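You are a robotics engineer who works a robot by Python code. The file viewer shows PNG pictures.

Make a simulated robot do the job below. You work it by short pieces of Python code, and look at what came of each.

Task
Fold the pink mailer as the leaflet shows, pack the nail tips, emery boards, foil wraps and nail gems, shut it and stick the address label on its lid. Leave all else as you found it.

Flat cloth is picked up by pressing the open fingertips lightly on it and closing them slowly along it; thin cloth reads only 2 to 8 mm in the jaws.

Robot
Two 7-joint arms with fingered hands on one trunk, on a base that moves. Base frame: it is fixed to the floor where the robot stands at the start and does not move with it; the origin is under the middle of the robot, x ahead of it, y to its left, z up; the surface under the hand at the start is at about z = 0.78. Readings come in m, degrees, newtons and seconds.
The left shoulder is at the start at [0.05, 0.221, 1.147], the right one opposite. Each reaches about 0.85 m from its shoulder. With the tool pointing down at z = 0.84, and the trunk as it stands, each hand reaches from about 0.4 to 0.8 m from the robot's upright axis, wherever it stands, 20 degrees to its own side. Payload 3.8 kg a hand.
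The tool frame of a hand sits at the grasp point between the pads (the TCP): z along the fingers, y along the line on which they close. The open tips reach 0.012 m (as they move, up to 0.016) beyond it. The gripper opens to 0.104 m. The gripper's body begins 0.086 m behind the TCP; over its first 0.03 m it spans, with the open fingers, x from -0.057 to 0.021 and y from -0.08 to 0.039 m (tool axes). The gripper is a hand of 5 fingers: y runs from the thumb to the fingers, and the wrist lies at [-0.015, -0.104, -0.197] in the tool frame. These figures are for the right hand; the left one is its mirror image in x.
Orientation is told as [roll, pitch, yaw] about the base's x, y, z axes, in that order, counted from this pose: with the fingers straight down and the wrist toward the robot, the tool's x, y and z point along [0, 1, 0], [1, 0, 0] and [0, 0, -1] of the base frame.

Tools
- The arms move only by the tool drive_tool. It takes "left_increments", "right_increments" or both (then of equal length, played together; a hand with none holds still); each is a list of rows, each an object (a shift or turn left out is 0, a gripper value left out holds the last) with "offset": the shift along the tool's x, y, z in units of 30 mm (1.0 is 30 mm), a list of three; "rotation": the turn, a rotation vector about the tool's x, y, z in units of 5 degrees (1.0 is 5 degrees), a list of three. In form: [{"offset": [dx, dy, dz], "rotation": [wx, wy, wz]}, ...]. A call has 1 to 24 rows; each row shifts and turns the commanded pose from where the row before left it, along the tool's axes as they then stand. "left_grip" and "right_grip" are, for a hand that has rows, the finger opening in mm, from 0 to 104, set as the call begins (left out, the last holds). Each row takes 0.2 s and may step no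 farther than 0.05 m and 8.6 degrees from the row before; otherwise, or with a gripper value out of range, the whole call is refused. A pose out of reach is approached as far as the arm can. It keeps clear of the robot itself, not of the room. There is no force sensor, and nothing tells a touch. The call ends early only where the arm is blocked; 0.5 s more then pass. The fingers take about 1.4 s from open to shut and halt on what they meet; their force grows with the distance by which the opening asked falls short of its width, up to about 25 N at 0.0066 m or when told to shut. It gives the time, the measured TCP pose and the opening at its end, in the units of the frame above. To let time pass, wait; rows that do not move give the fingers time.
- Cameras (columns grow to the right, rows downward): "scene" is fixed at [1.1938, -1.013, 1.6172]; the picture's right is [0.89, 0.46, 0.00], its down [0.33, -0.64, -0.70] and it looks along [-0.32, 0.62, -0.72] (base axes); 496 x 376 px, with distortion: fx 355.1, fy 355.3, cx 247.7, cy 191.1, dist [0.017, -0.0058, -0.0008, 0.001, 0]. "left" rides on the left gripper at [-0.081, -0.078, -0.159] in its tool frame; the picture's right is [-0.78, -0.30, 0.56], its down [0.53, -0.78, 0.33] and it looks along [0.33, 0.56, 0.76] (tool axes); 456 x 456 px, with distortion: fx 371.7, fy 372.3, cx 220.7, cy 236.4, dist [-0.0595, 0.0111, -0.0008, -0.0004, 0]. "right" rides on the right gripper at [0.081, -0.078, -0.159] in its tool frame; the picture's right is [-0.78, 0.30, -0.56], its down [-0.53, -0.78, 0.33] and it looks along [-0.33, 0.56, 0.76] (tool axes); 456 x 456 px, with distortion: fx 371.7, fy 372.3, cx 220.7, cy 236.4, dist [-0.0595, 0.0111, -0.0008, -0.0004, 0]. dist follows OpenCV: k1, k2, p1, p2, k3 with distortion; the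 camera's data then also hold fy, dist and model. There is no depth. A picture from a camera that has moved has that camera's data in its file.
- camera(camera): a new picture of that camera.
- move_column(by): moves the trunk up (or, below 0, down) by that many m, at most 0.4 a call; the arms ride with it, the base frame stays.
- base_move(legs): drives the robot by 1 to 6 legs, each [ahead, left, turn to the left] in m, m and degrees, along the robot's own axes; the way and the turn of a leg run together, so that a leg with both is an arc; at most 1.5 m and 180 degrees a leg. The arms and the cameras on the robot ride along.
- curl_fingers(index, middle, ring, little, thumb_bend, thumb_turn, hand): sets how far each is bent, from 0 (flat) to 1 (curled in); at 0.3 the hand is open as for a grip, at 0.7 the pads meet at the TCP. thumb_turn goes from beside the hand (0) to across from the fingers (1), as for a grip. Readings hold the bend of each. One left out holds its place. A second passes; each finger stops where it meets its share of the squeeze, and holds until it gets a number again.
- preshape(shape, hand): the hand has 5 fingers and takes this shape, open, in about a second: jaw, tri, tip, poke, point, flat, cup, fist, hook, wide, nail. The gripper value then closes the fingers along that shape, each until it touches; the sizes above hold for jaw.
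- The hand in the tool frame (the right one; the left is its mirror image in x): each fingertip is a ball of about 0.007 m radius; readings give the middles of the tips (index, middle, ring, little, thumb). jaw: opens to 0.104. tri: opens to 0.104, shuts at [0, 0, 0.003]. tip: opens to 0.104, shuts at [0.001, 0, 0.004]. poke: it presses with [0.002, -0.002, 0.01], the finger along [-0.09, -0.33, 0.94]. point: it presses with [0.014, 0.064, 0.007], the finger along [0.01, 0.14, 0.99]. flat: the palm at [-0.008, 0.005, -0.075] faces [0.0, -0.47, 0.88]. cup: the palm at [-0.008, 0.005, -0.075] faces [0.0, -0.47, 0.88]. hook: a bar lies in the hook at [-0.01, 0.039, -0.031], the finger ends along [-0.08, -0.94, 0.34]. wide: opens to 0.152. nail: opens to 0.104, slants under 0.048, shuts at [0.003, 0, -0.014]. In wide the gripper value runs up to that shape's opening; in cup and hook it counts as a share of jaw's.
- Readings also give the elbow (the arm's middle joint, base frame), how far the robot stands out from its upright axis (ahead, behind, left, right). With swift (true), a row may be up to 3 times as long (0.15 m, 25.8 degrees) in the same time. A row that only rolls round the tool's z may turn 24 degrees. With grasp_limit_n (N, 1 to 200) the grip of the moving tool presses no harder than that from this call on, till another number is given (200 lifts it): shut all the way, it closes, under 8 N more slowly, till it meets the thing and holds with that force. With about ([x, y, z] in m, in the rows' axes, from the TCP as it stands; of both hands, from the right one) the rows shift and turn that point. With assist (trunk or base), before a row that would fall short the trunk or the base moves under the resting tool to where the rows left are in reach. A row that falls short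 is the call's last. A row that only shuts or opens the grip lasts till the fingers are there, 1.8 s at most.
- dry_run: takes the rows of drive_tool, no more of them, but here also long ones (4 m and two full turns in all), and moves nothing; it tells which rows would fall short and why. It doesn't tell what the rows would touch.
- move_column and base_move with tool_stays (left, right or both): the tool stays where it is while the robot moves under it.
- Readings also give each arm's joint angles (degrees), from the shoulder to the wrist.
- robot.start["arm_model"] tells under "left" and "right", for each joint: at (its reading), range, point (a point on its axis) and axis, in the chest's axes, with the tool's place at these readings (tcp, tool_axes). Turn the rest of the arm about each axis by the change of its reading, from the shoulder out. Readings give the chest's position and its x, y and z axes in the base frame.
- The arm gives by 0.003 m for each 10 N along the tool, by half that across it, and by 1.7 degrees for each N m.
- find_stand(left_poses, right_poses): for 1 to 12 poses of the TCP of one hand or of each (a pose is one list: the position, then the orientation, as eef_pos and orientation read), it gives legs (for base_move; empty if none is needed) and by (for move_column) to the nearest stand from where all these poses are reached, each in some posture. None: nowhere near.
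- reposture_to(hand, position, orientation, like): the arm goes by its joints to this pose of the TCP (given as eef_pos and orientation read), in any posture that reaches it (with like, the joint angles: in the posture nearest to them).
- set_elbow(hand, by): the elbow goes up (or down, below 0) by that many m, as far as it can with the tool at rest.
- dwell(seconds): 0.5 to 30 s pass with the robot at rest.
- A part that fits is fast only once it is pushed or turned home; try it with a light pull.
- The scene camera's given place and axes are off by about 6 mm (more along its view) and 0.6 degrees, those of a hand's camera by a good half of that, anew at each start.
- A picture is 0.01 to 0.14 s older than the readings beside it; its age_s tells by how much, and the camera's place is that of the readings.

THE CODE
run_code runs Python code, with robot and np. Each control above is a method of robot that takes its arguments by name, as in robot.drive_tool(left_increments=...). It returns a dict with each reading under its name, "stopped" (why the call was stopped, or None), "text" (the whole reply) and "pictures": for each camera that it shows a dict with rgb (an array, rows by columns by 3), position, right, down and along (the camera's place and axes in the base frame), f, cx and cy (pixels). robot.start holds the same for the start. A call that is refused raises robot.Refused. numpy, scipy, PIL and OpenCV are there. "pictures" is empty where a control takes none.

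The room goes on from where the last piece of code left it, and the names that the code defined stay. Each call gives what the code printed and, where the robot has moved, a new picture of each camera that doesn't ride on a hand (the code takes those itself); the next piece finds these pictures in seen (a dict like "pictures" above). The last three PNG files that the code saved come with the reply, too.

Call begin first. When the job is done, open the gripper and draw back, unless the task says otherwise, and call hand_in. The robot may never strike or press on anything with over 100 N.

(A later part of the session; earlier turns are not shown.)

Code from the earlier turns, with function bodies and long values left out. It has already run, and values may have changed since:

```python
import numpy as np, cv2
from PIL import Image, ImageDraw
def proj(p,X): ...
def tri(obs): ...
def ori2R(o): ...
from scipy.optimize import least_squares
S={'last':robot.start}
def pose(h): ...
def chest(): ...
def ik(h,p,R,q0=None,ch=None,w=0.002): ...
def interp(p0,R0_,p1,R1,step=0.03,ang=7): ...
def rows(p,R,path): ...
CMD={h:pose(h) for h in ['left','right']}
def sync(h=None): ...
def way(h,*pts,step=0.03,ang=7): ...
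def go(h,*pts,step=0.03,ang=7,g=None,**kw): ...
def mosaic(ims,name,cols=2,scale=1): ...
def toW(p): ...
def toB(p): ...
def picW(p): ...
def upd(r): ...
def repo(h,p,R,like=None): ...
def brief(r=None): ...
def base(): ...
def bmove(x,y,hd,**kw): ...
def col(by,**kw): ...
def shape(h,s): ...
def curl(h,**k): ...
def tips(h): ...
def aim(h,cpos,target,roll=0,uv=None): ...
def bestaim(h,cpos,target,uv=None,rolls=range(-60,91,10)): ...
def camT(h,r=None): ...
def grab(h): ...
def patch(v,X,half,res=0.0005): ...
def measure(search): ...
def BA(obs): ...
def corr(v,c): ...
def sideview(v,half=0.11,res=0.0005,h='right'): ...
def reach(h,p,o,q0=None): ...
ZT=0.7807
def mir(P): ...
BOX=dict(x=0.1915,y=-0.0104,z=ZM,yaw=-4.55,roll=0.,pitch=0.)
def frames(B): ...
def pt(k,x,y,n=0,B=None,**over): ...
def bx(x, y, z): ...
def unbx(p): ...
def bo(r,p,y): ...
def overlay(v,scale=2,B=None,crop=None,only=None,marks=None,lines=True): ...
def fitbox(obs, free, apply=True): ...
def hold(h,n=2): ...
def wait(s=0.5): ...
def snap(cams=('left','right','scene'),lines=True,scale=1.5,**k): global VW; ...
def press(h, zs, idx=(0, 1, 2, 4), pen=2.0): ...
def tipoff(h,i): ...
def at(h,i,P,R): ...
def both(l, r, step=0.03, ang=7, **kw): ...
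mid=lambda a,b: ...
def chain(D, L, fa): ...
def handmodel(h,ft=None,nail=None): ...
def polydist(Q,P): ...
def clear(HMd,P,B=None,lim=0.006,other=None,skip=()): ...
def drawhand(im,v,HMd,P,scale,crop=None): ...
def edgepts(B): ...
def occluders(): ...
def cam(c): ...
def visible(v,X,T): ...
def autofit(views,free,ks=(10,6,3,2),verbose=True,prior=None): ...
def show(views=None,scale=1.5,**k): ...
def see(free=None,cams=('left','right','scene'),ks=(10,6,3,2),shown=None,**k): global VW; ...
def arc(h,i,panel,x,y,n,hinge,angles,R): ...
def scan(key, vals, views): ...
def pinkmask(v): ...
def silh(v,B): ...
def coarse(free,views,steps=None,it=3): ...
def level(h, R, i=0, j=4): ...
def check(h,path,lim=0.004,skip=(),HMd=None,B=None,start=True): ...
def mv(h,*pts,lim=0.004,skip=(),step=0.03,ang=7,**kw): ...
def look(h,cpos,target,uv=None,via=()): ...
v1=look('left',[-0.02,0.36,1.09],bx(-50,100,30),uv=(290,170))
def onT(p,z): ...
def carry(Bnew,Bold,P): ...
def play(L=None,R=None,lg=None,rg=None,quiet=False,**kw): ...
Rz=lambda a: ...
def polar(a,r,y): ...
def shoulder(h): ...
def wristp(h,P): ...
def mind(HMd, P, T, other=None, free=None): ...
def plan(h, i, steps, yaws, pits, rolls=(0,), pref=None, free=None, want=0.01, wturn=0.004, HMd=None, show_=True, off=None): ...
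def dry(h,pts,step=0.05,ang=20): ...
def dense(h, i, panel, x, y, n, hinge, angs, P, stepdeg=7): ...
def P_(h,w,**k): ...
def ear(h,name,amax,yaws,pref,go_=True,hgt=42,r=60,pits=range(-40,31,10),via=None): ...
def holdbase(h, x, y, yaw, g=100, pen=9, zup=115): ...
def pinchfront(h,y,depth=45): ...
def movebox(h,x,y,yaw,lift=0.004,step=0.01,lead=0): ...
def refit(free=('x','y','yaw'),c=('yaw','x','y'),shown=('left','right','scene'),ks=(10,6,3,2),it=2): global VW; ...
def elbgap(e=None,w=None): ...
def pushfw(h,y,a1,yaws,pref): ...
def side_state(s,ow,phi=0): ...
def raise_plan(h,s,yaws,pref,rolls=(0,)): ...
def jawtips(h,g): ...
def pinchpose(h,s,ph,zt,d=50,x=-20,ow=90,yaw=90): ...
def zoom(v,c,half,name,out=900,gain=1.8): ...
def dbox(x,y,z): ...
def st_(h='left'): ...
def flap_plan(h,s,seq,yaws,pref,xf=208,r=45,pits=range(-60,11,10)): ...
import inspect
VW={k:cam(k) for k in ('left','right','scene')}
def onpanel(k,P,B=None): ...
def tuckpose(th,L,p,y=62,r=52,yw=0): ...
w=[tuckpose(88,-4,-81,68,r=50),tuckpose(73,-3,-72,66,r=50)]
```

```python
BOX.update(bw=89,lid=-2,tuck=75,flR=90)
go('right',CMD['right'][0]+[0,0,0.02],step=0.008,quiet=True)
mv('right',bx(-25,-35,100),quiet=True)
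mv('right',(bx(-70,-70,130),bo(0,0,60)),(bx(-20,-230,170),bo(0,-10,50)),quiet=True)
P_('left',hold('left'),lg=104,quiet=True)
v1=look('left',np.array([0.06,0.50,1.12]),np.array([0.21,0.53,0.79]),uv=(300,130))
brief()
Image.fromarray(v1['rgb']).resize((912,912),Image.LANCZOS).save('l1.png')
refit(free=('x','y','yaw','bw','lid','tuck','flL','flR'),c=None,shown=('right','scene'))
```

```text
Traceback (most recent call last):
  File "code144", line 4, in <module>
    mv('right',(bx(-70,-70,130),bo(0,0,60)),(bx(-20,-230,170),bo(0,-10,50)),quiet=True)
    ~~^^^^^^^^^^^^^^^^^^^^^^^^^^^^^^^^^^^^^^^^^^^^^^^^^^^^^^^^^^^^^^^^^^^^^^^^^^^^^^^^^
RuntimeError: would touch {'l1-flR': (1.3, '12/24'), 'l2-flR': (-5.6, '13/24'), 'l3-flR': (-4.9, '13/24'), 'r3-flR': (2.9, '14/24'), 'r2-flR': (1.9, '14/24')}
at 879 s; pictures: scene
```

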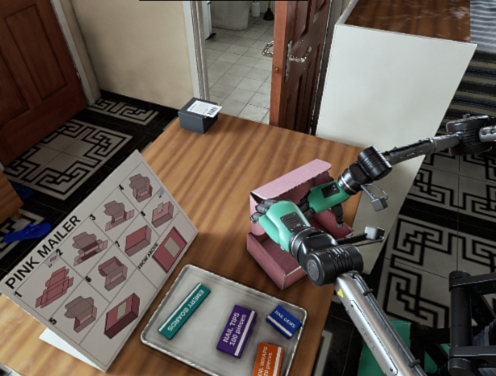

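```python
mv('right',(bx(-75,-70,130),bo(0,0,60)),(bx(-75,-180,130),bo(0,0,60)),(bx(-10,-240,160),bo(0,-10,55)),quiet=True)
P_('left',hold('left'),lg=104,quiet=True)
v1=look('left',np.array([0.06,0.50,1.12]),np.array([0.21,0.53,0.79]),uv=(300,130))
brief()
Image.fromarray(v1['rgb']).resize((912,912),Image.LANCZOS).save('l1.png')
refit(free=('x','y','yaw','bw','lid','tuck','flL','flR'),c=None,shown=('right','scene'))
```

```text
t 893.0 stopped None base [-0.405  0.258  2.3  ] chest [-0.417  0.254  1.235]
  left [0.0735 0.587  0.9497] [ 1.  17.7  7.2] open 0.0974 q [75.8, 67.0, -79.0, 100.9, 69.1, -71.8, 40.6] elb [-0.261  0.742  1.196]
  right [-0.0081  0.0154  0.9411] [  0.  -10.2  23.9] open 0.0946 q [17.9, 98.6, -42.4, 137.3, 32.2, -27.1, 56.4] elb [-0.344 -0.257  1.262]
fit {'x': 0.1256, 'y': 0.2147, 'yaw': -31.5, 'bw': 89.7, 'lid': -3.1, 'tuck': 77.2, 'flL': 96.2, 'flR': 90.9} med px 0.51 n 812 {'bw': 4, 'lid': 107, 'tuck': 64, 'flL': 42, 'flR': 61}
at 894 s; pictures: scene, l1.png, hands.png, sc.png
```

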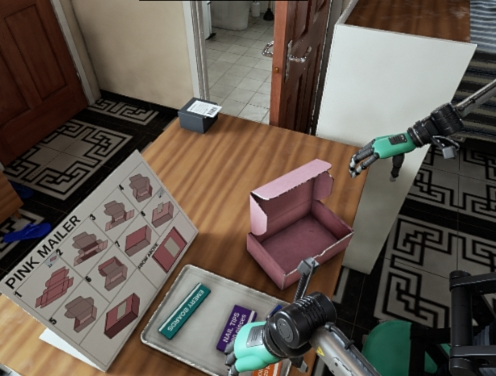

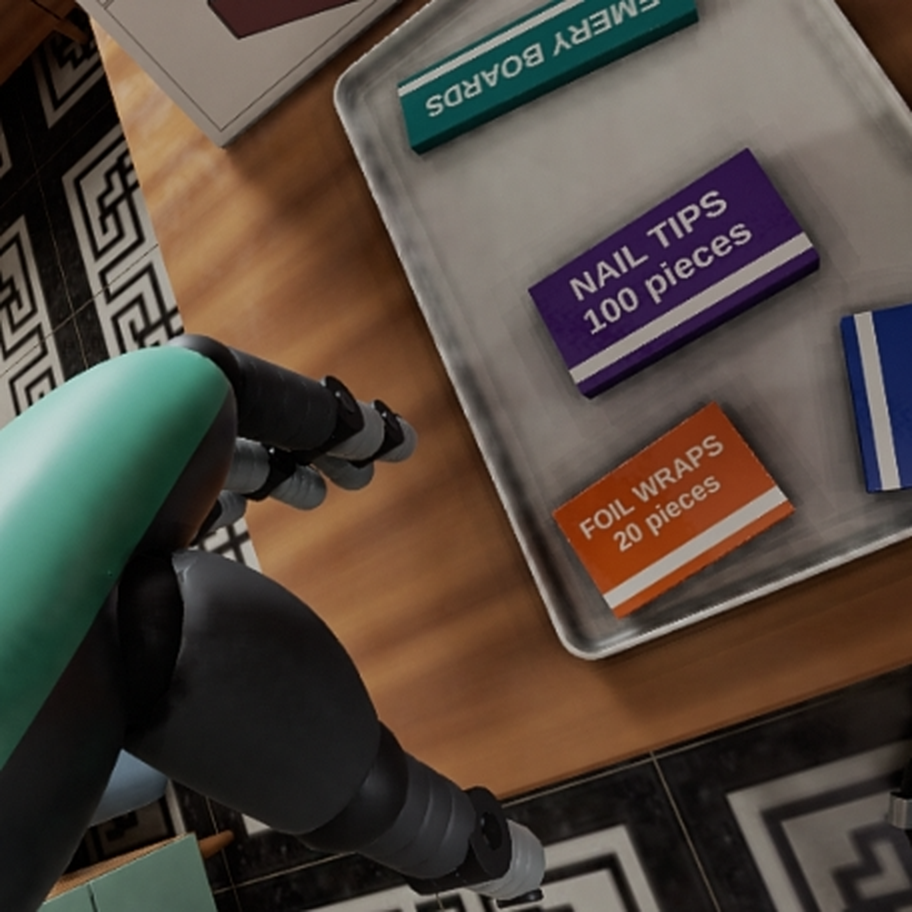

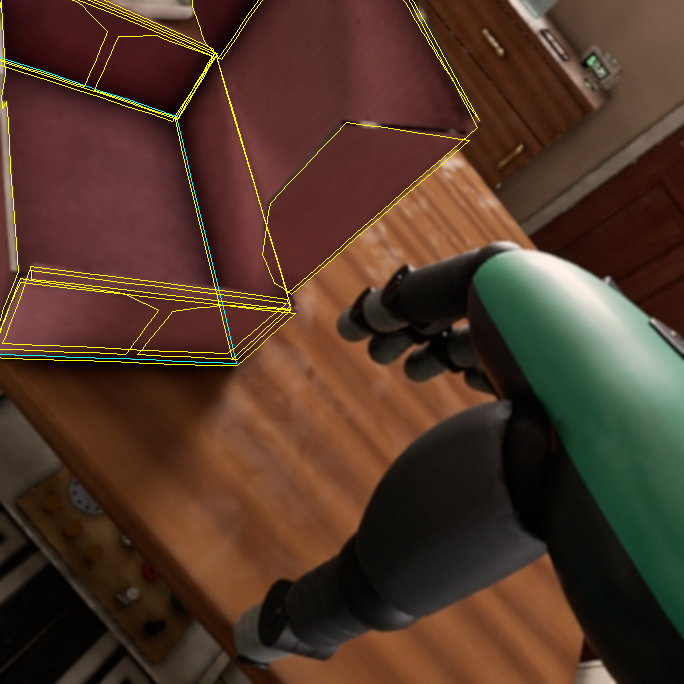

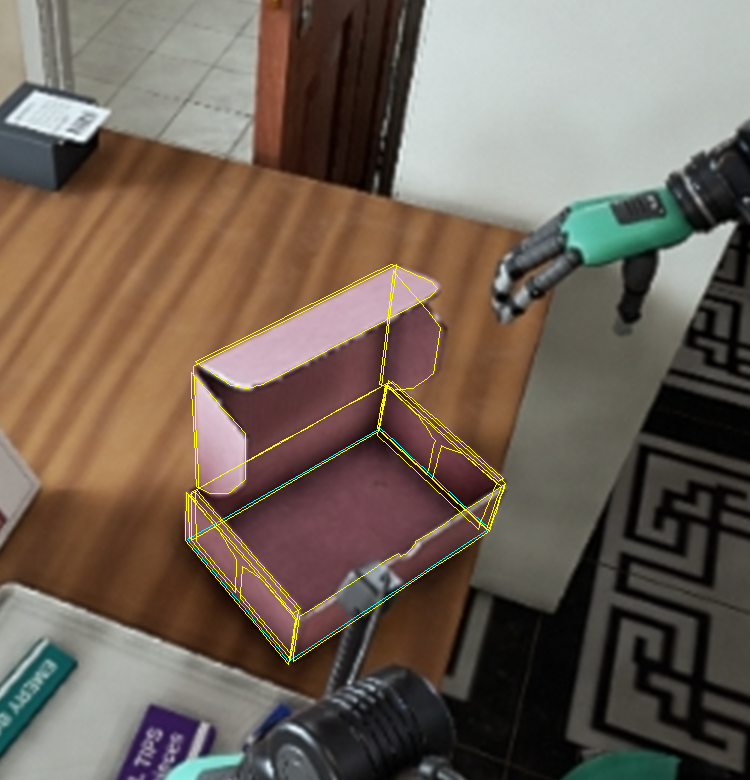

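```python
v2=look('left',np.array([-0.06,0.44,1.06]),np.array([0.17,0.50,0.79]),uv=(270,130))
v3=look('left',np.array([0.10,0.40,1.10]),np.array([0.25,0.52,0.79]),uv=(270,130))
Image.fromarray(v2['rgb']).resize((912,912),Image.LANCZOS).save('v1.png')
Image.fromarray(v3['rgb']).resize((912,912),Image.LANCZOS).save('v2.png')
vs=cam('scene'); zoom(vs,np.array([0.2,0.52,0.79]),95,'z.png',out=950,gain=1.2)
```

```text
at 903 s; pictures: scene, v1.png, v2.png, z.png
```

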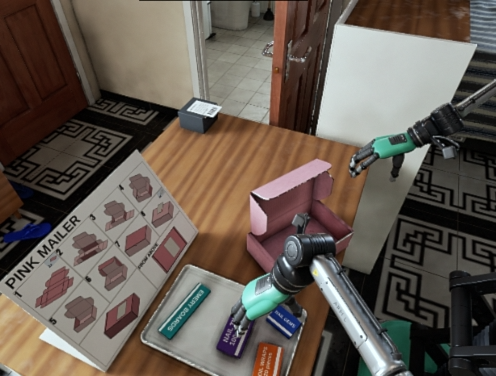

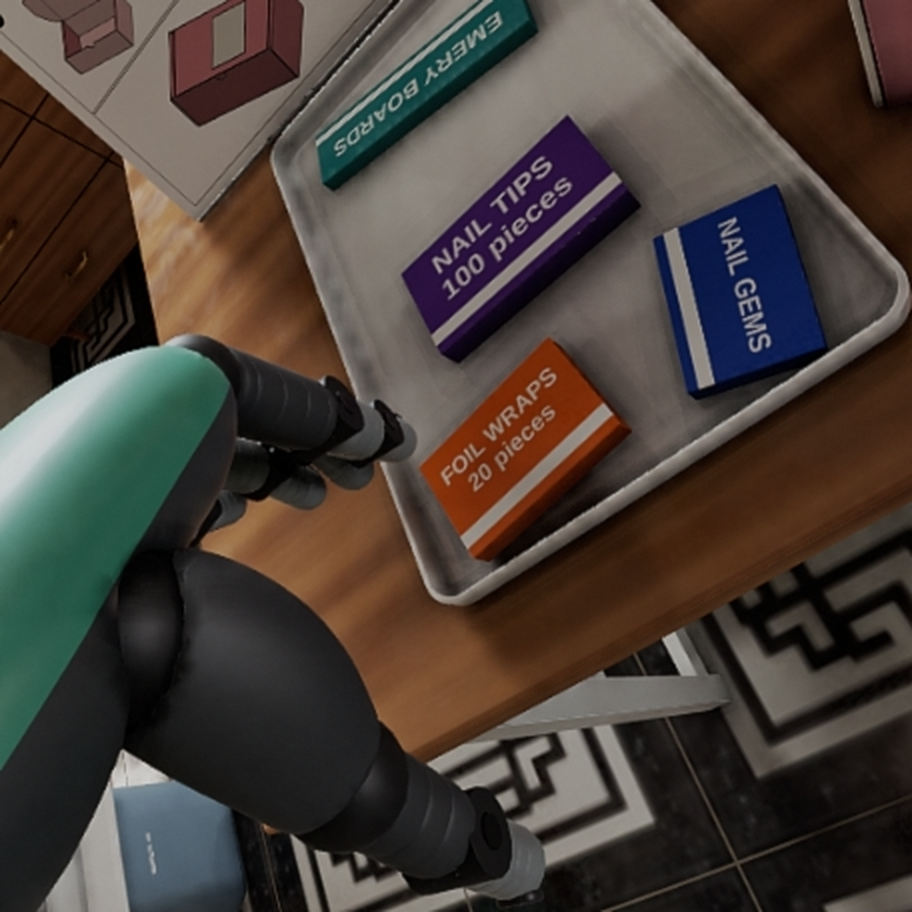

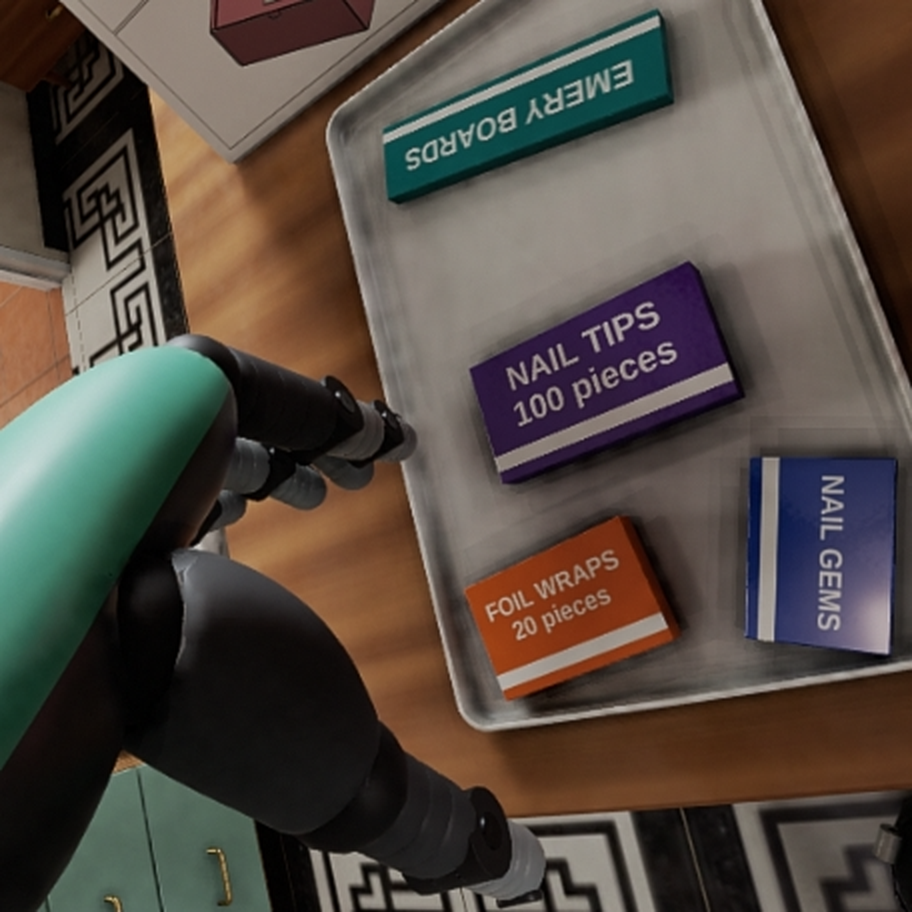

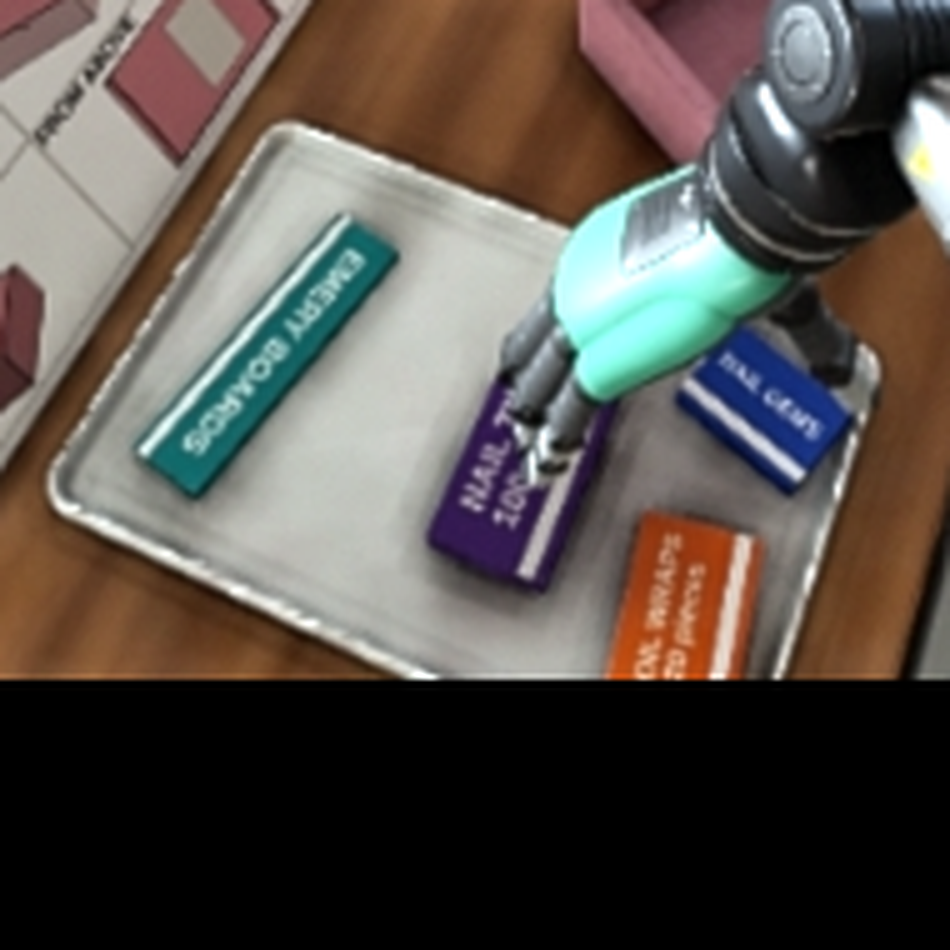

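```python
OB={'tips':[(v1,1,1,1,528,292),(v1,1,-1,1,748,149),(v1,-1,-1,1,817,251),(v1,-1,1,1,578,388),(v1,-1,1,0,590,398),(v1,-1,-1,0,820,266),
 (v2,1,1,1,402,272),(v2,1,-1,1,567,116),(v2,-1,-1,1,626,182),(v2,-1,1,1,440,350),(v2,-1,1,0,457,362),(v2,-1,-1,0,640,205),
 (v3,1,1,1,470,369),(v3,1,-1,1,688,262),(v3,-1,-1,1,737,390),(v3,-1,1,1,501,480)],
'foil':[(v1,1,1,1,553,513),(v1,1,-1,1,714,402),(v1,-1,-1,1,793,507),(v1,-1,1,1,620,617),(v2,1,1,1,420,468),(v2,1,-1,1,550,338),(v2,-1,-1,1,623,418),(v2,-1,1,1,472,556),(v2,-1,-1,0,631,430),(v2,-1,1,0,488,561),
 (v3,1,1,1,466,589),(v3,1,-1,1,622,516),(v3,-1,-1,1,672,639),(v3,-1,1,1,506,699)],
'gems':[(v1,1,1,1,840,318),(v1,-1,1,1,868,492),(v2,1,1,1,654,238),(v2,1,-1,1,778,184),(v2,-1,-1,1,827,347),(v2,-1,1,1,690,393),(v3,1,1,1,751,458),(v3,1,-1,1,897,459),(v3,-1,-1,1,890,655),(v3,-1,1,1,745,637)],
'emery':[(v1,1,1,1,397,87),(v1,-1,1,1,410,145),(v1,-1,1,0,420,154),(v1,-1,-1,0,698,20),(v2,1,1,1,315,140),(v2,-1,1,1,322,180),(v2,-1,1,0,333,189),(v2,-1,-1,0,537,30),(v3,1,1,1,383,128),(v3,1,-1,1,658,10),(v3,-1,-1,1,670,92),(v3,-1,1,1,390,196)]}
def corner(c,a,b,t): return np.array([c[0],c[1],c[5] if t else c[6]])+Rz(c[2])@[a*c[3]/2,b*c[4]/2,0]
IT={}
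for k,ob in OB.items():
    f=lambda c:np.concatenate([proj(v,corner(c,a,b,t))[0]-((np.array([u,w])+0.5)/2-0.5) for v,a,b,t,u,w in ob]+[[(c[6]-0.783)*30]])
    s=least_squares(f,[0.2,0.5,0,0.05,0.1,0.8,0.783],x_scale=[.001,.001,1,.001,.001,.001,.001]); IT[k]=s.x
    print(k,np.round(s.x,4),'rms',np.round(s.fun.std(),2))
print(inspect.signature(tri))
def tri2(obs):
    f=lambda X:np.concatenate([proj(v,X)[0]-((np.array([u,w])+0.5)/2-0.5) for v,u,w in obs])
    s=least_squares(f,[0.2,0.5,0.8],x_scale=.001); return np.round(s.x,4),round(s.fun.std(),2)
print('rim near-left',tri2([(v1,588,657),(v2,452,601),(v3,480,728)]),'far-left',tri2([(v1,337,90),(v2,273,158),(v3,329,125)]))
```

```text
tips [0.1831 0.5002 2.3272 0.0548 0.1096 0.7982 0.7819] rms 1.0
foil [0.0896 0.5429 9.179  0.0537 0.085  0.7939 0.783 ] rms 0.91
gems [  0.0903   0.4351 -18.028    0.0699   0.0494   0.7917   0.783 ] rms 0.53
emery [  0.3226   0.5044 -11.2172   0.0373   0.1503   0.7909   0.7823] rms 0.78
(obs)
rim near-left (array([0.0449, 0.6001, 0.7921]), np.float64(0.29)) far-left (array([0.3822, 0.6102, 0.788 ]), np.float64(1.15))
at 903 s; pictures: none, as the robot has not moved
```

```python
def topv(v,x0,x1,y0,y1,z,res=0.0005,grid=0.02,gain=1.4,items=None):
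    xs=np.arange(x1,x0,-res); ys=np.arange(y1,y0,-res); X,Y=np.meshgrid(xs,ys,indexing='ij')
    uv=proj(v,np.c_[X.ravel(),Y.ravel(),np.full(X.size,z)]).reshape(X.shape+(2,)).astype(np.float32)
    a=cv2.remap(v['rgb'],uv[...,0],uv[...,1],cv2.INTER_CUBIC); im=Image.fromarray(np.clip(a*float(gain),0,255).astype(np.uint8)); d=ImageDraw.Draw(im)
    px=lambda P:((y1-P[1])/res,(x1-P[0])/res)
    if grid:
        for x in np.arange(np.ceil(x0/grid)*grid,x1,grid): d.line([px((x,y1)),px((x,y1-0.005))],fill=(0,255,0)); d.text(px((x+0.003,y1-0.006)),'%.2f'%x,fill=(0,255,0))
        for y in np.arange(np.ceil(y0/grid)*grid,y1,grid): d.line([px((x1,y)),px((x1-0.005,y))],fill=(0,255,0)); d.text(px((x1-0.006,y+0.005)),'%.2f'%y,fill=(0,255,0))
    for c in (items or []): d.line([px(corner(c,a,b,1)) for a,b in ((1,1),(1,-1),(-1,-1),(-1,1),(1,1))],fill=(255,255,0))
    return im
mosaic([topv(v,0.0,0.42,0.34,0.66,0.792,items=IT.values()) for v in (v2,v3)],'t.png')
```

```text
at 903 s; pictures: t.png
```

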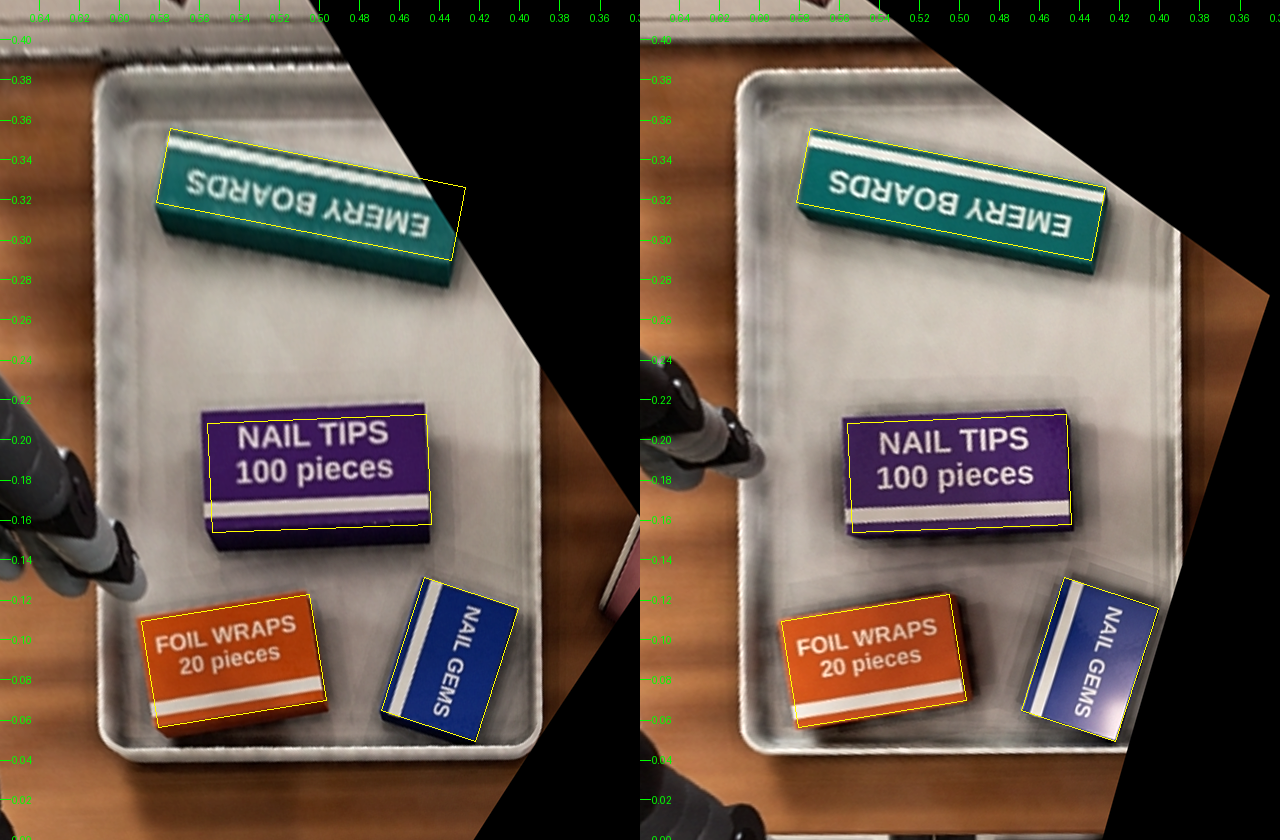

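```python
import re
# tray model corrected from the new measurement (rim only matters outside the picks)
for fn,name in (('h8.py','clear'),('h11.py','mind')):
    s=open(fn).read().replace('[0.205,0.53,0.78])-[0.18,0.125,0.022]','[0.214,0.50,0.78])-[0.172,0.112,0.02]').replace('[0.205,0.53,0.78])-[0.18,0.125,0.025]','[0.214,0.50,0.78])-[0.172,0.112,0.02]')
    open(fn,'w').write(s)
    m=re.search(r'def %s\(.*?(?=\ndef )'%name,s,re.S); exec(m.group(0),globals())
def settle(h,P,n=2,tol=0.0008):
    # corrects the commanded position until the measured one is P
    for i in range(n):
        e=P-pose(h)[0]
        if np.linalg.norm(e)<tol: break
        go(h,CMD[h][0]+e,quiet=True)
    return np.round((pose(h)[0]-P)*1000,1)
mv('right',(np.array([0.02,-0.02,1.02]),ori2R([0,-15,25])),quiet=True)
c=IT['tips']; P_('left',hold('left'),lg=72,quiet=True); wait(0.6)
mv('left',(np.array([c[0],c[1],0.93]),ori2R([0,0,c[2]])),quiet=True)
col(-0.07); brief()
print(np.round(np.array(S['last']['left_fingertips'])*1000,1))
N,C,r=handmodel('left'); m=np.array([n[0] in 'imrlt' for n in N]); print('extent y',(C[m,1]+r[m]).max(),(C[m,1]-r[m]).min())
for k in IT:
    c=IT[k]; q,e,a,_=ik('left',np.array([c[0],c[1],0.795]),ori2R([0,0,c[2]])); print(k,np.round(q),round(e,3))
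```

```text
chest [-0.3978  0.2553  1.1634] [-0.236, 0.221] None
t 911.9 stopped None base [-0.405  0.258  2.3  ] chest [-0.398  0.255  1.163]
  left [0.1812 0.4992 0.8619] [0.1 0.4 2.1] open 0.0721 q [52.0, 44.8, -46.1, 96.7, 38.1, -71.3, 38.3] elb [-0.205  0.676  1.016]
  right [ 0.0197 -0.0187  0.9517] [ -0.2 -14.9  24.8] open 0.0946 q [28.6, 117.8, -40.8, 138.3, 54.6, -11.1, 46.4] elb [-0.366 -0.235  1.276]
[[ -5.7  43.    3.8]
 [ 10.2  43.    3.1]
 [ 27.   44.5   1.1]
 [ 43.   44.9 -12.3]
 [ -0.3 -44.    2.7]]
extent y 0.06772276523053355 -0.060006938046739615
tips [ 47.  43. -49.  91.  33. -63.  40.] 0.0
foil [ 34.  61. -45. 113.  30. -64.  56.] 0.0
gems [ 40.  52. -52. 112.  38. -59.  33.] 0.0
emery [ 71.  14. -43.  28.  51. -47. -10.] 0.0
at 912 s; pictures: scene
```

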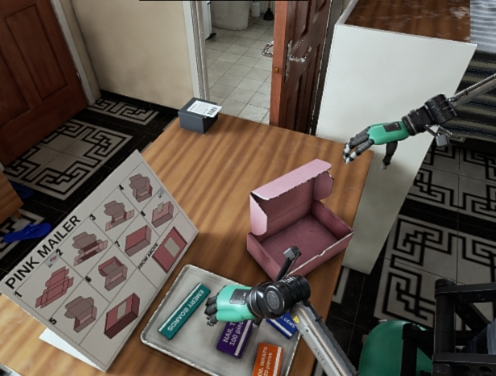

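```python
def drawit(v,cs,scale=2,marks=()):
    im=Image.fromarray(np.clip(v['rgb']*1.3,0,255).astype(np.uint8)); im=im.resize((int(im.width*scale),int(im.height*scale)),Image.LANCZOS); d=ImageDraw.Draw(im)
    for c in cs:
        for t in (0,1):
            uv=(proj(v,np.array([corner(c,a,b,t) for a,b in ((1,1),(1,-1),(-1,-1),(-1,1),(1,1))]))+0.5)*scale-0.5
            if uv.min()>-3000: d.line([tuple(x) for x in uv],fill=(255,255,0) if t else (0,255,255))
    for m in marks:
        u,w=(proj(v,m)[0]+0.5)*scale-0.5; d.ellipse([u-2,w-2,u+2,w+2],fill=(0,255,0))
    return im
c=IT['tips']; Rg=ori2R([0,0,c[2]]); G=np.array([c[0],c[1],0])-Rg@[0.004,0,0]
go('left',(G+[0,0,0.83],Rg),step=0.015,quiet=True); print(settle('left',G+[0,0,0.83]))
go('left',CMD['left'][0]-[0,0,0.033],step=0.008); print(np.round(tips('left'),4))
v=cam('left'); drawit(v,IT.values(),marks=tips('left')).save('l1.png')
```

```text
[-1.3  0.2 -1.8]
left at [0.182  0.4968 0.7973] err mm [1.3 0.3 1.1] deg 0.4 open 0.0722
[[0.2252 0.493  0.7934]
 [0.2245 0.5089 0.7942]
 [0.2252 0.5258 0.7963]
 [0.225  0.5417 0.8097]
 [0.138  0.4946 0.7947]]
at 916 s; pictures: scene, l1.png
```

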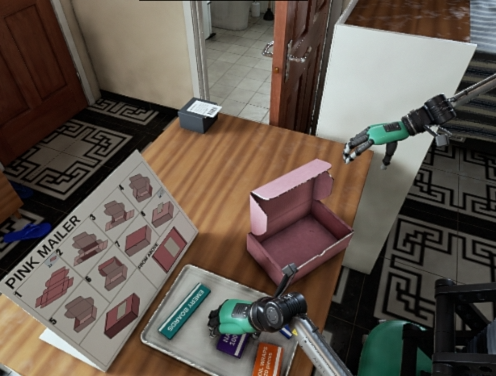

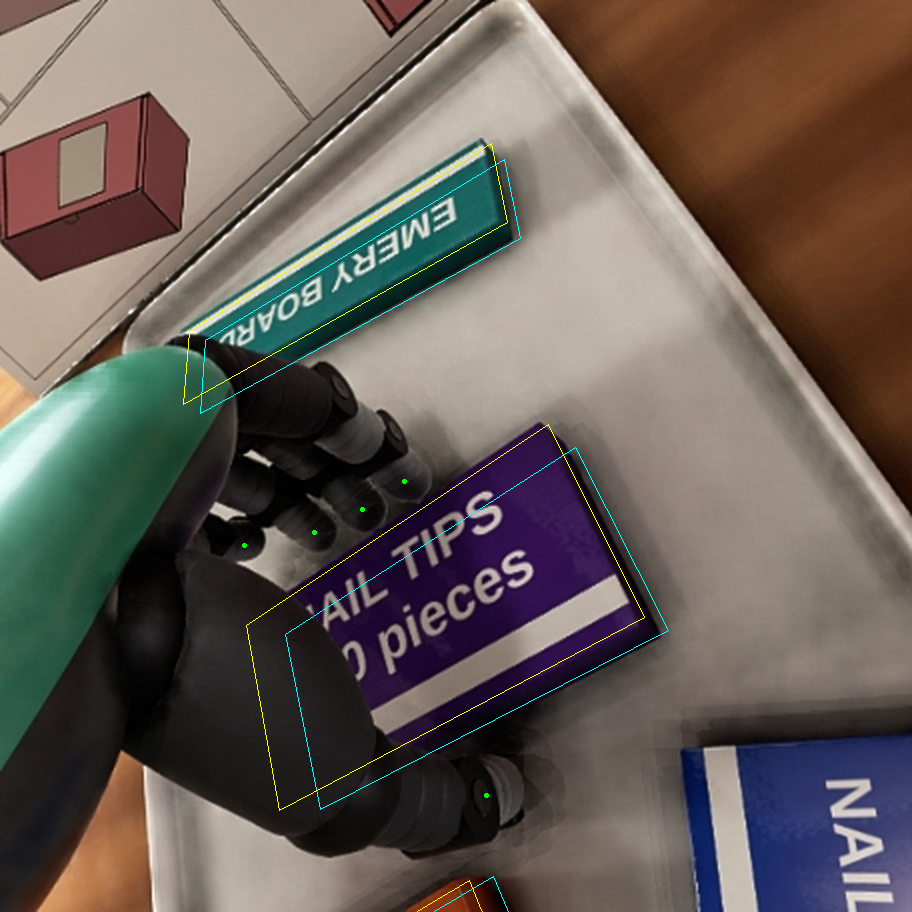

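```python
for i in range(4):
    go('left',CMD['left'][0]-[0,0,0.0015],quiet=True); print(np.round(tips('left')[[0,1,4],2],4),np.round((pose('left')[0]-CMD['left'][0])*1000,1))
```

```text
[0.7934 0.7942 0.7942] [1.7 0.7 2.4]
[0.7934 0.7942 0.7941] [2.3 0.4 3.8]
[0.7932 0.794  0.7939] [2.6 0.4 5.1]
[0.792  0.7928 0.7926] [2.6 0.4 5.4]
at 917 s; pictures: scene
```

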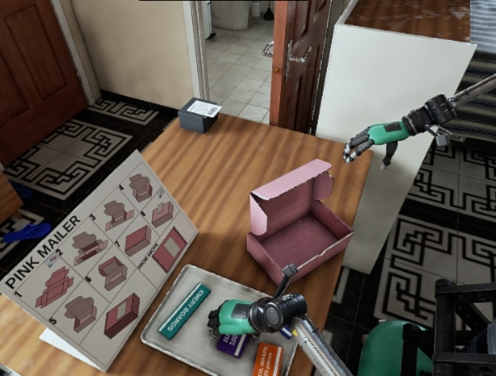

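```python
def grip(h,g,lim=None,n=4):
    kw={} if lim is None else {'grasp_limit_n':lim}
    r=play(**{('L' if h=='left' else 'R'):hold(h,n),h[0]+'g':g},quiet=True,**kw); print('open',r[h+'_opening']); return r
grip('left',0,10,5); print(np.round(tips('left'),4))
ZG=pose('left')[0][2]
go('left',CMD['left'][0]+[0,0,0.02],step=0.006,quiet=True); go('left',CMD['left'][0]+[0,0,0.10],step=0.02)
v=cam('left'); drawit(v,IT.values(),marks=tips('left')).save('l1.png')
HLg=handmodel('left')
for x in (0,6,10): print(x,clear(HLg,(bx(x,-42,16),bo(0,0,0)),lim=0.012,skip=('base','table')))
```

```text
open 0.0548
[[0.2158 0.4926 0.7921]
 [0.2149 0.5088 0.7917]
 [0.2117 0.5248 0.7956]
 [0.2076 0.54   0.8079]
 [0.1444 0.4953 0.7927]]
left at [0.182  0.4956 0.91  ] err mm [ 1.4 -0.9 -0.2] deg 0.6 open 0.0503
0 {}
6 {'m2-bw': 9.1, 'm1-bw': 8.1}
10 {'r1-bw': 10.3, 'r2-bw': 11.3, 'i1-bw': 9.5, 'i2-bw': 10.5, 'm2-bw': 5.1, 'm1-bw': 4.1, 'm1-lid': 10.8}
at 921 s; pictures: scene, l1.png
```

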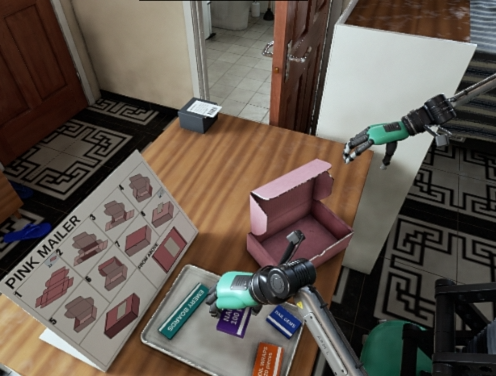

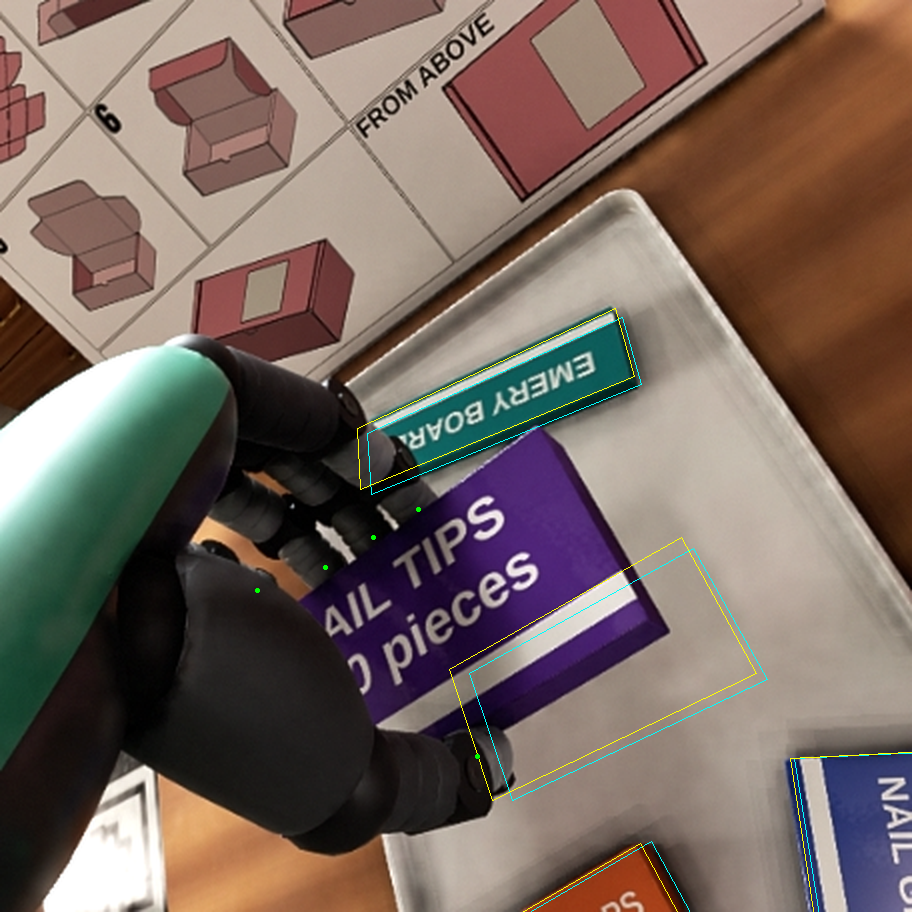

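```python
def withitem(HMd,cx,L,W,z0,z1):
    N,C,r=HMd; rr=(z1-z0)/2; X=[(cx+a,b,(z0+z1)/2) for a in np.linspace(-L/2+rr*0.7,L/2-rr*0.7,14) for b in (-W/2+rr*0.7,W/2-rr*0.7)]
    return np.r_[N,['item']*len(X)],np.vstack([C,X]),np.r_[r,[rr]*len(X)]
HMi=withitem(handmodel('left'),0.006,0.11,0.055,-0.008,0.012)
R_=bo(0,0,0); y=-44
path=[(bx(-70,200,135),R_),(bx(-70,y+20,135),R_),(bx(-10,y,120),R_),(bx(2,y,70),R_),(bx(3,y,30),R_)]
print(check('left',way('left',*path),lim=0.008,HMd=HMi)); assert dry('left',path)
go('left',*path[:3],step=0.02,ang=5); go('left',*path[3:],step=0.012)
print(settle('left',bx(3,y,30)))
refit(free=('x','y','yaw'),c=None)
```

```text
{}
dry: every row is in reach
left at [0.0958 0.1824 0.898 ] err mm [ 1.6 -0.  -2.7] deg 0.3 open 0.0498
left at [0.1077 0.1746 0.81  ] err mm [ 2.5 -1.  -0.7] deg 0.3 open 0.0502
[-0.8 -0.1 -1.5]
fit {'x': 0.1251, 'y': 0.2133, 'yaw': -31.1} med px 0.52 n 708 {}
at 930 s; pictures: scene, hands.png, sc.png
```

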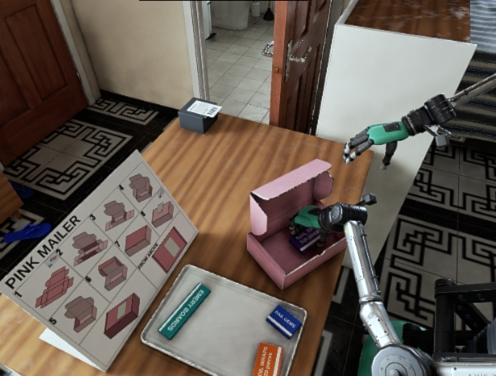

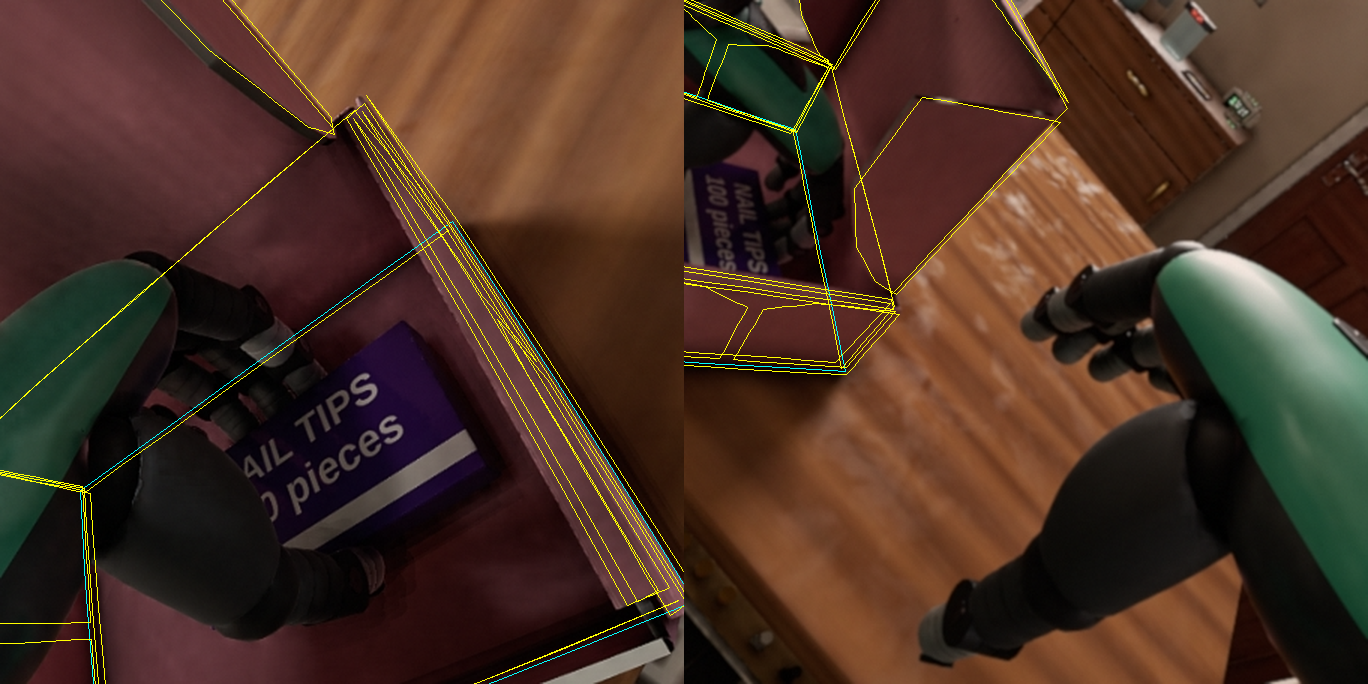

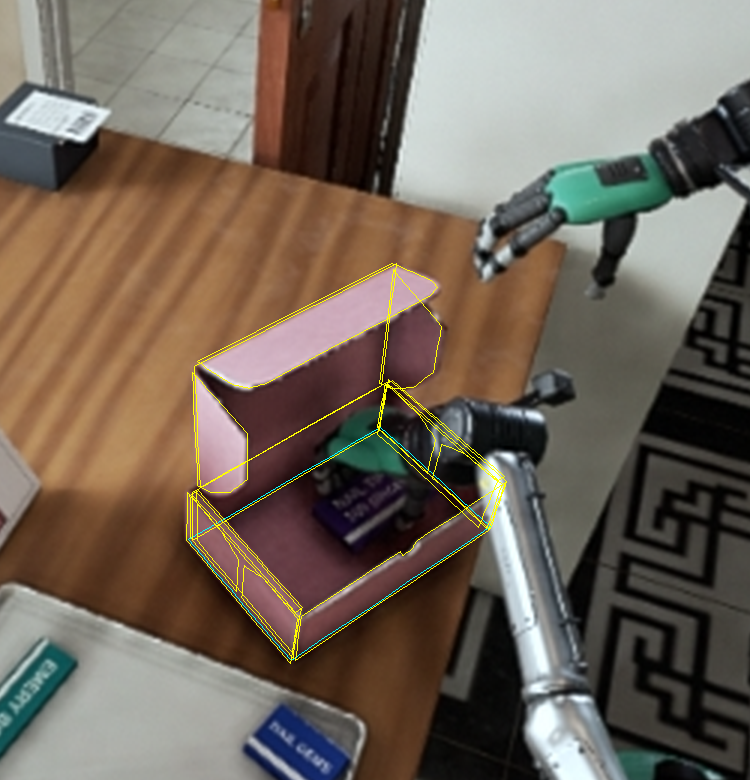

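```python
print(ZG, unbx(pose('left')[0]))
go('left',CMD['left'][0]-[0,0,pose('left')[0][2]-ZG+0.001],step=0.005); print(unbx(tips('left')))
grip('left',66,None,4)
go('left',CMD['left'][0]+dbox(0,0,25),step=0.008,quiet=True); mv('left',bx(-15,y,95),step=0.02,quiet=True); wait(0.5)
def boxtop(v,z,name='t.png',res=0.5,gain=2.2):
    xs=np.arange(95,-95,-res); ys=np.arange(135,-135,-res); X,Y=np.meshgrid(xs,ys,indexing='ij')
    Pw=np.array([BOX['x'],BOX['y'],ZT])+np.c_[X.ravel(),Y.ravel(),np.full(X.size,z)]/1000@Rz(BOX['yaw']).T
    uv=proj(v,Pw).reshape(X.shape+(2,)).astype(np.float32); a=cv2.remap(v['rgb'],uv[...,0],uv[...,1],cv2.INTER_CUBIC)
    im=Image.fromarray(np.clip(a*float(gain),0,255).astype(np.uint8)); d=ImageDraw.Draw(im); px=lambda x,y:((135-y)/res,(95-x)/res)
    d.line([px(*p) for p in ((-74.5,-112.5),(75,-112.5),(75,112.5),(-74.5,112.5),(-74.5,-112.5))],fill=(0,255,255))
    for x in range(-80,81,20): d.text(px(x+3,134),str(x),fill=(0,255,0)); d.line([px(x,122),px(x,118)],fill=(0,255,0))
    for y_ in range(-120,121,20): d.text(px(94,y_+4),str(y_),fill=(0,255,0)); d.line([px(86,y_),px(82,y_)],fill=(0,255,0))
    if name: im.save(name)
    return im
v=cam('left'); vs=cam('scene'); mosaic([boxtop(v,20,None),boxtop(vs,20,None,gain=1.5)],'t.png')
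```

```text
0.7957 [  1.8 -43.   28.5]
left at [0.1065 0.1758 0.7974] err mm [ 2.9 -0.9 -1. ] deg 0.3 open 0.0503
[[ 33.9 -46.7  12.2]
 [ 34.4 -31.5  13.6]
 [ 34.  -16.   16.7]
 [ 31.3   1.1  28.6]
 [-33.4 -40.8  13.3]]
open 0.0668
at 935 s; pictures: scene, t.png
```

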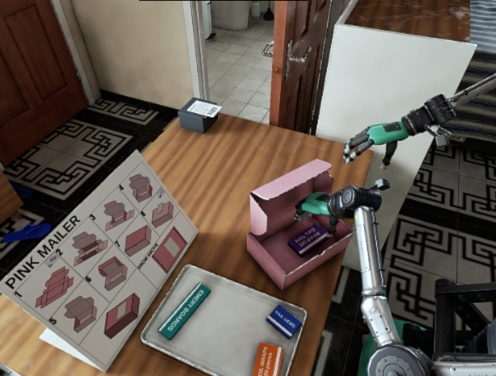

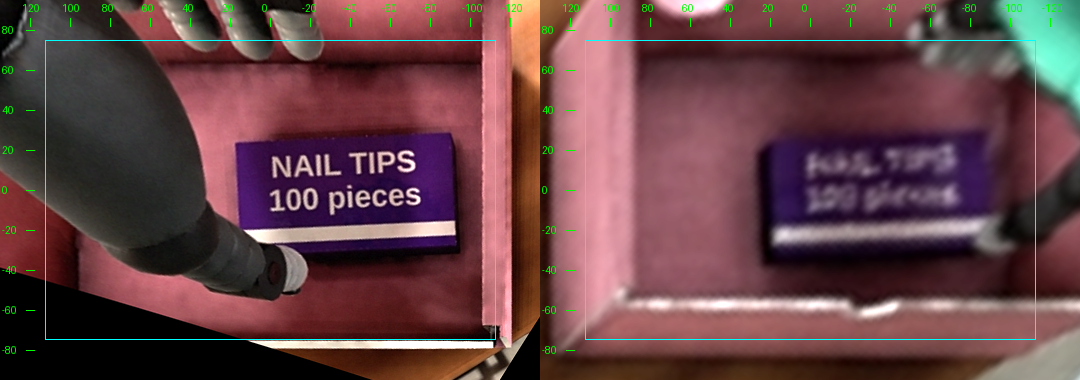

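```python
grip('left',0,10,6)
HC=handmodel('left')
for p in (0,10,15):
    print(p,[clear(HC,(bx(x,-46,17),bo(0,p,0)),lim=0.008,skip=('base','table')) for x in (-48,2)])
```

```text
open 0.0
0 [{'t3-fw': 0.6, 't1-fw': -12.8, 't2-fw': -10.2}, {}]
10 [{'t3-fw': 3.1, 't1-fw': -4.3, 't2-fw': -2.3}, {}]
15 [{'t3-fw': 4.6, 't1-fw': 0.2, 't2-fw': 2.2}, {'palm-lid': 6.7}]
at 939 s; pictures: scene
```

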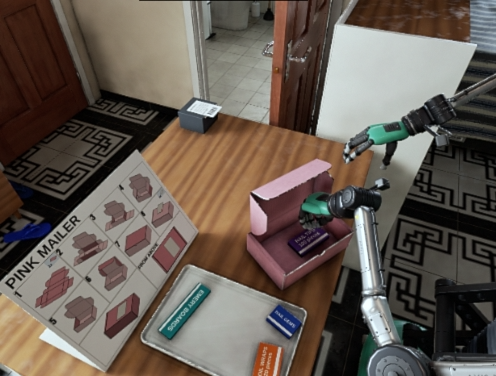

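```python
def fpose(x,y,z,p): # middle fingertip centre at box (x,y,z)
    return at('left',1,bx(x,y,z),bo(0,p,0))
path=[fpose(-40,-33,100,20),fpose(-40,-33,40,20),fpose(-40,-33,13,20)]
push=[fpose(-15,-33,13,12),fpose(9,-33,13,4)]
print(check('left',way('left',*path,*push),lim=0.008,skip=('base','table'))); assert dry('left',path+push)
go('left',*path[:2],step=0.015,quiet=True); print(settle('left',path[1][0])); off=CMD['left'][0]-path[1][0]
go('left',(path[2][0]+off,path[2][1]),step=0.008); print(unbx(tips('left')))
v=cam('left'); Image.fromarray(np.clip(v['rgb']*2.,0,255).astype(np.uint8)).resize((912,912),Image.LANCZOS).save('l1.png')
```

```text
{}
dry: every row is in reach
[ 1.1  0.2 -1.6]
left at [0.07   0.1954 0.8034] err mm [ 3.2 -1.5  4.7] deg 0.8 open 0.0
[[-36.9 -49.6  18. ]
 [-40.9 -33.3  21.8]
 [-34.3 -17.3  22.7]
 [-29.6  -0.7  32.4]
 [-43.5 -43.6  21.5]]
at 945 s; pictures: scene, l1.png
```

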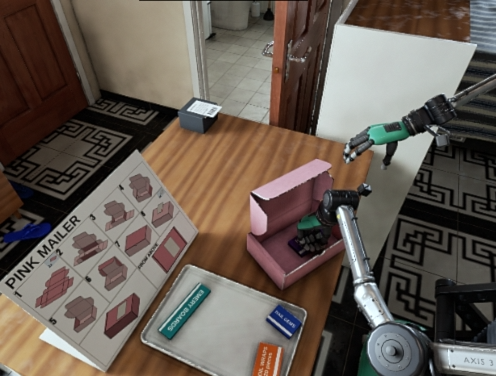

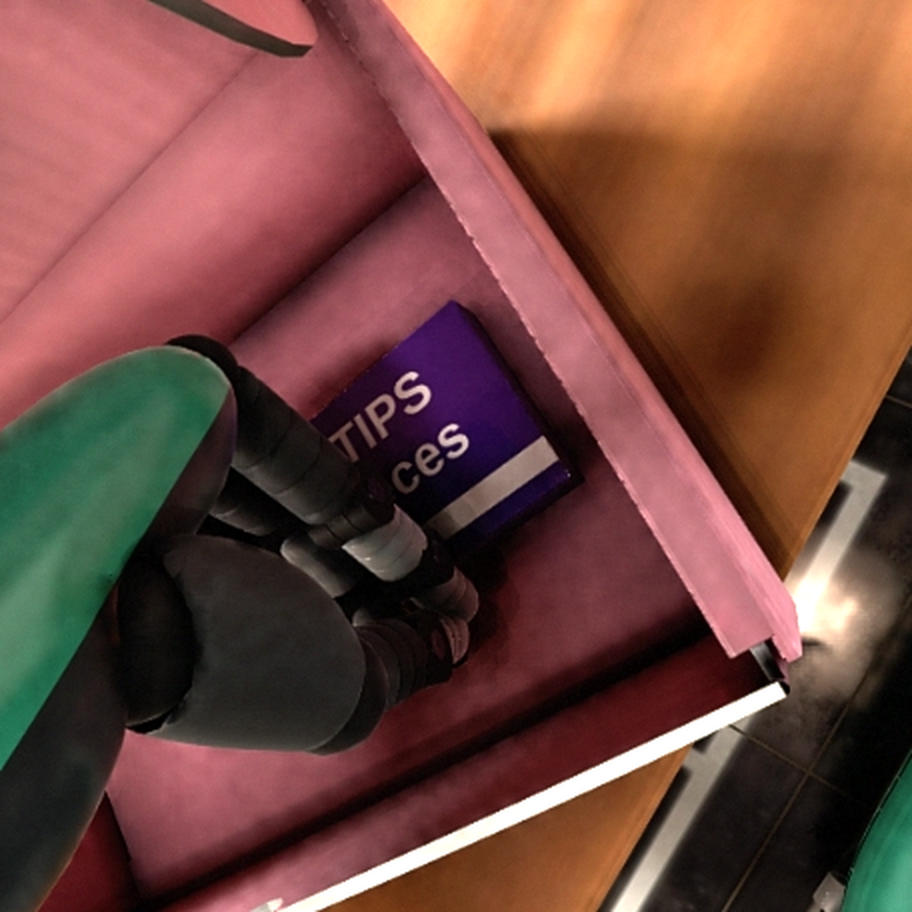

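```python
p1=fpose(-15,-33,17,12); p2=fpose(5,-33,16,4)
go('left',(p1[0]+off,p1[1]),(p2[0]+off,p2[1]),step=0.006,ang=3); print(unbx(tips('left')))
go('left',CMD['left'][0]+dbox(-10,0,15),step=0.008,quiet=True); mv('left',(bx(-25,-20,100),bo(0,0,0)),step=0.02,quiet=True); grip('left',54,None,4)
refit(free=('x','y','yaw'),c=None,shown=None)
mosaic([boxtop(VW['left'],20,None),boxtop(VW['scene'],20,None,gain=1.5)],'t.png')
```

```text
left at [0.108  0.1726 0.801 ] err mm [-0.5  0.   0.8] deg 0.5 open 0.0
[[ 10.2 -49.8  15.7]
 [  5.1 -33.3  18.4]
 [  9.2 -16.7  20. ]
 [ 11.9  -0.6  31.7]
 [  1.6 -42.9  18.8]]
open 0.053
fit {'x': 0.127, 'y': 0.2133, 'yaw': -30.2} med px 0.62 n 553 {}
at 951 s; pictures: scene, t.png
```

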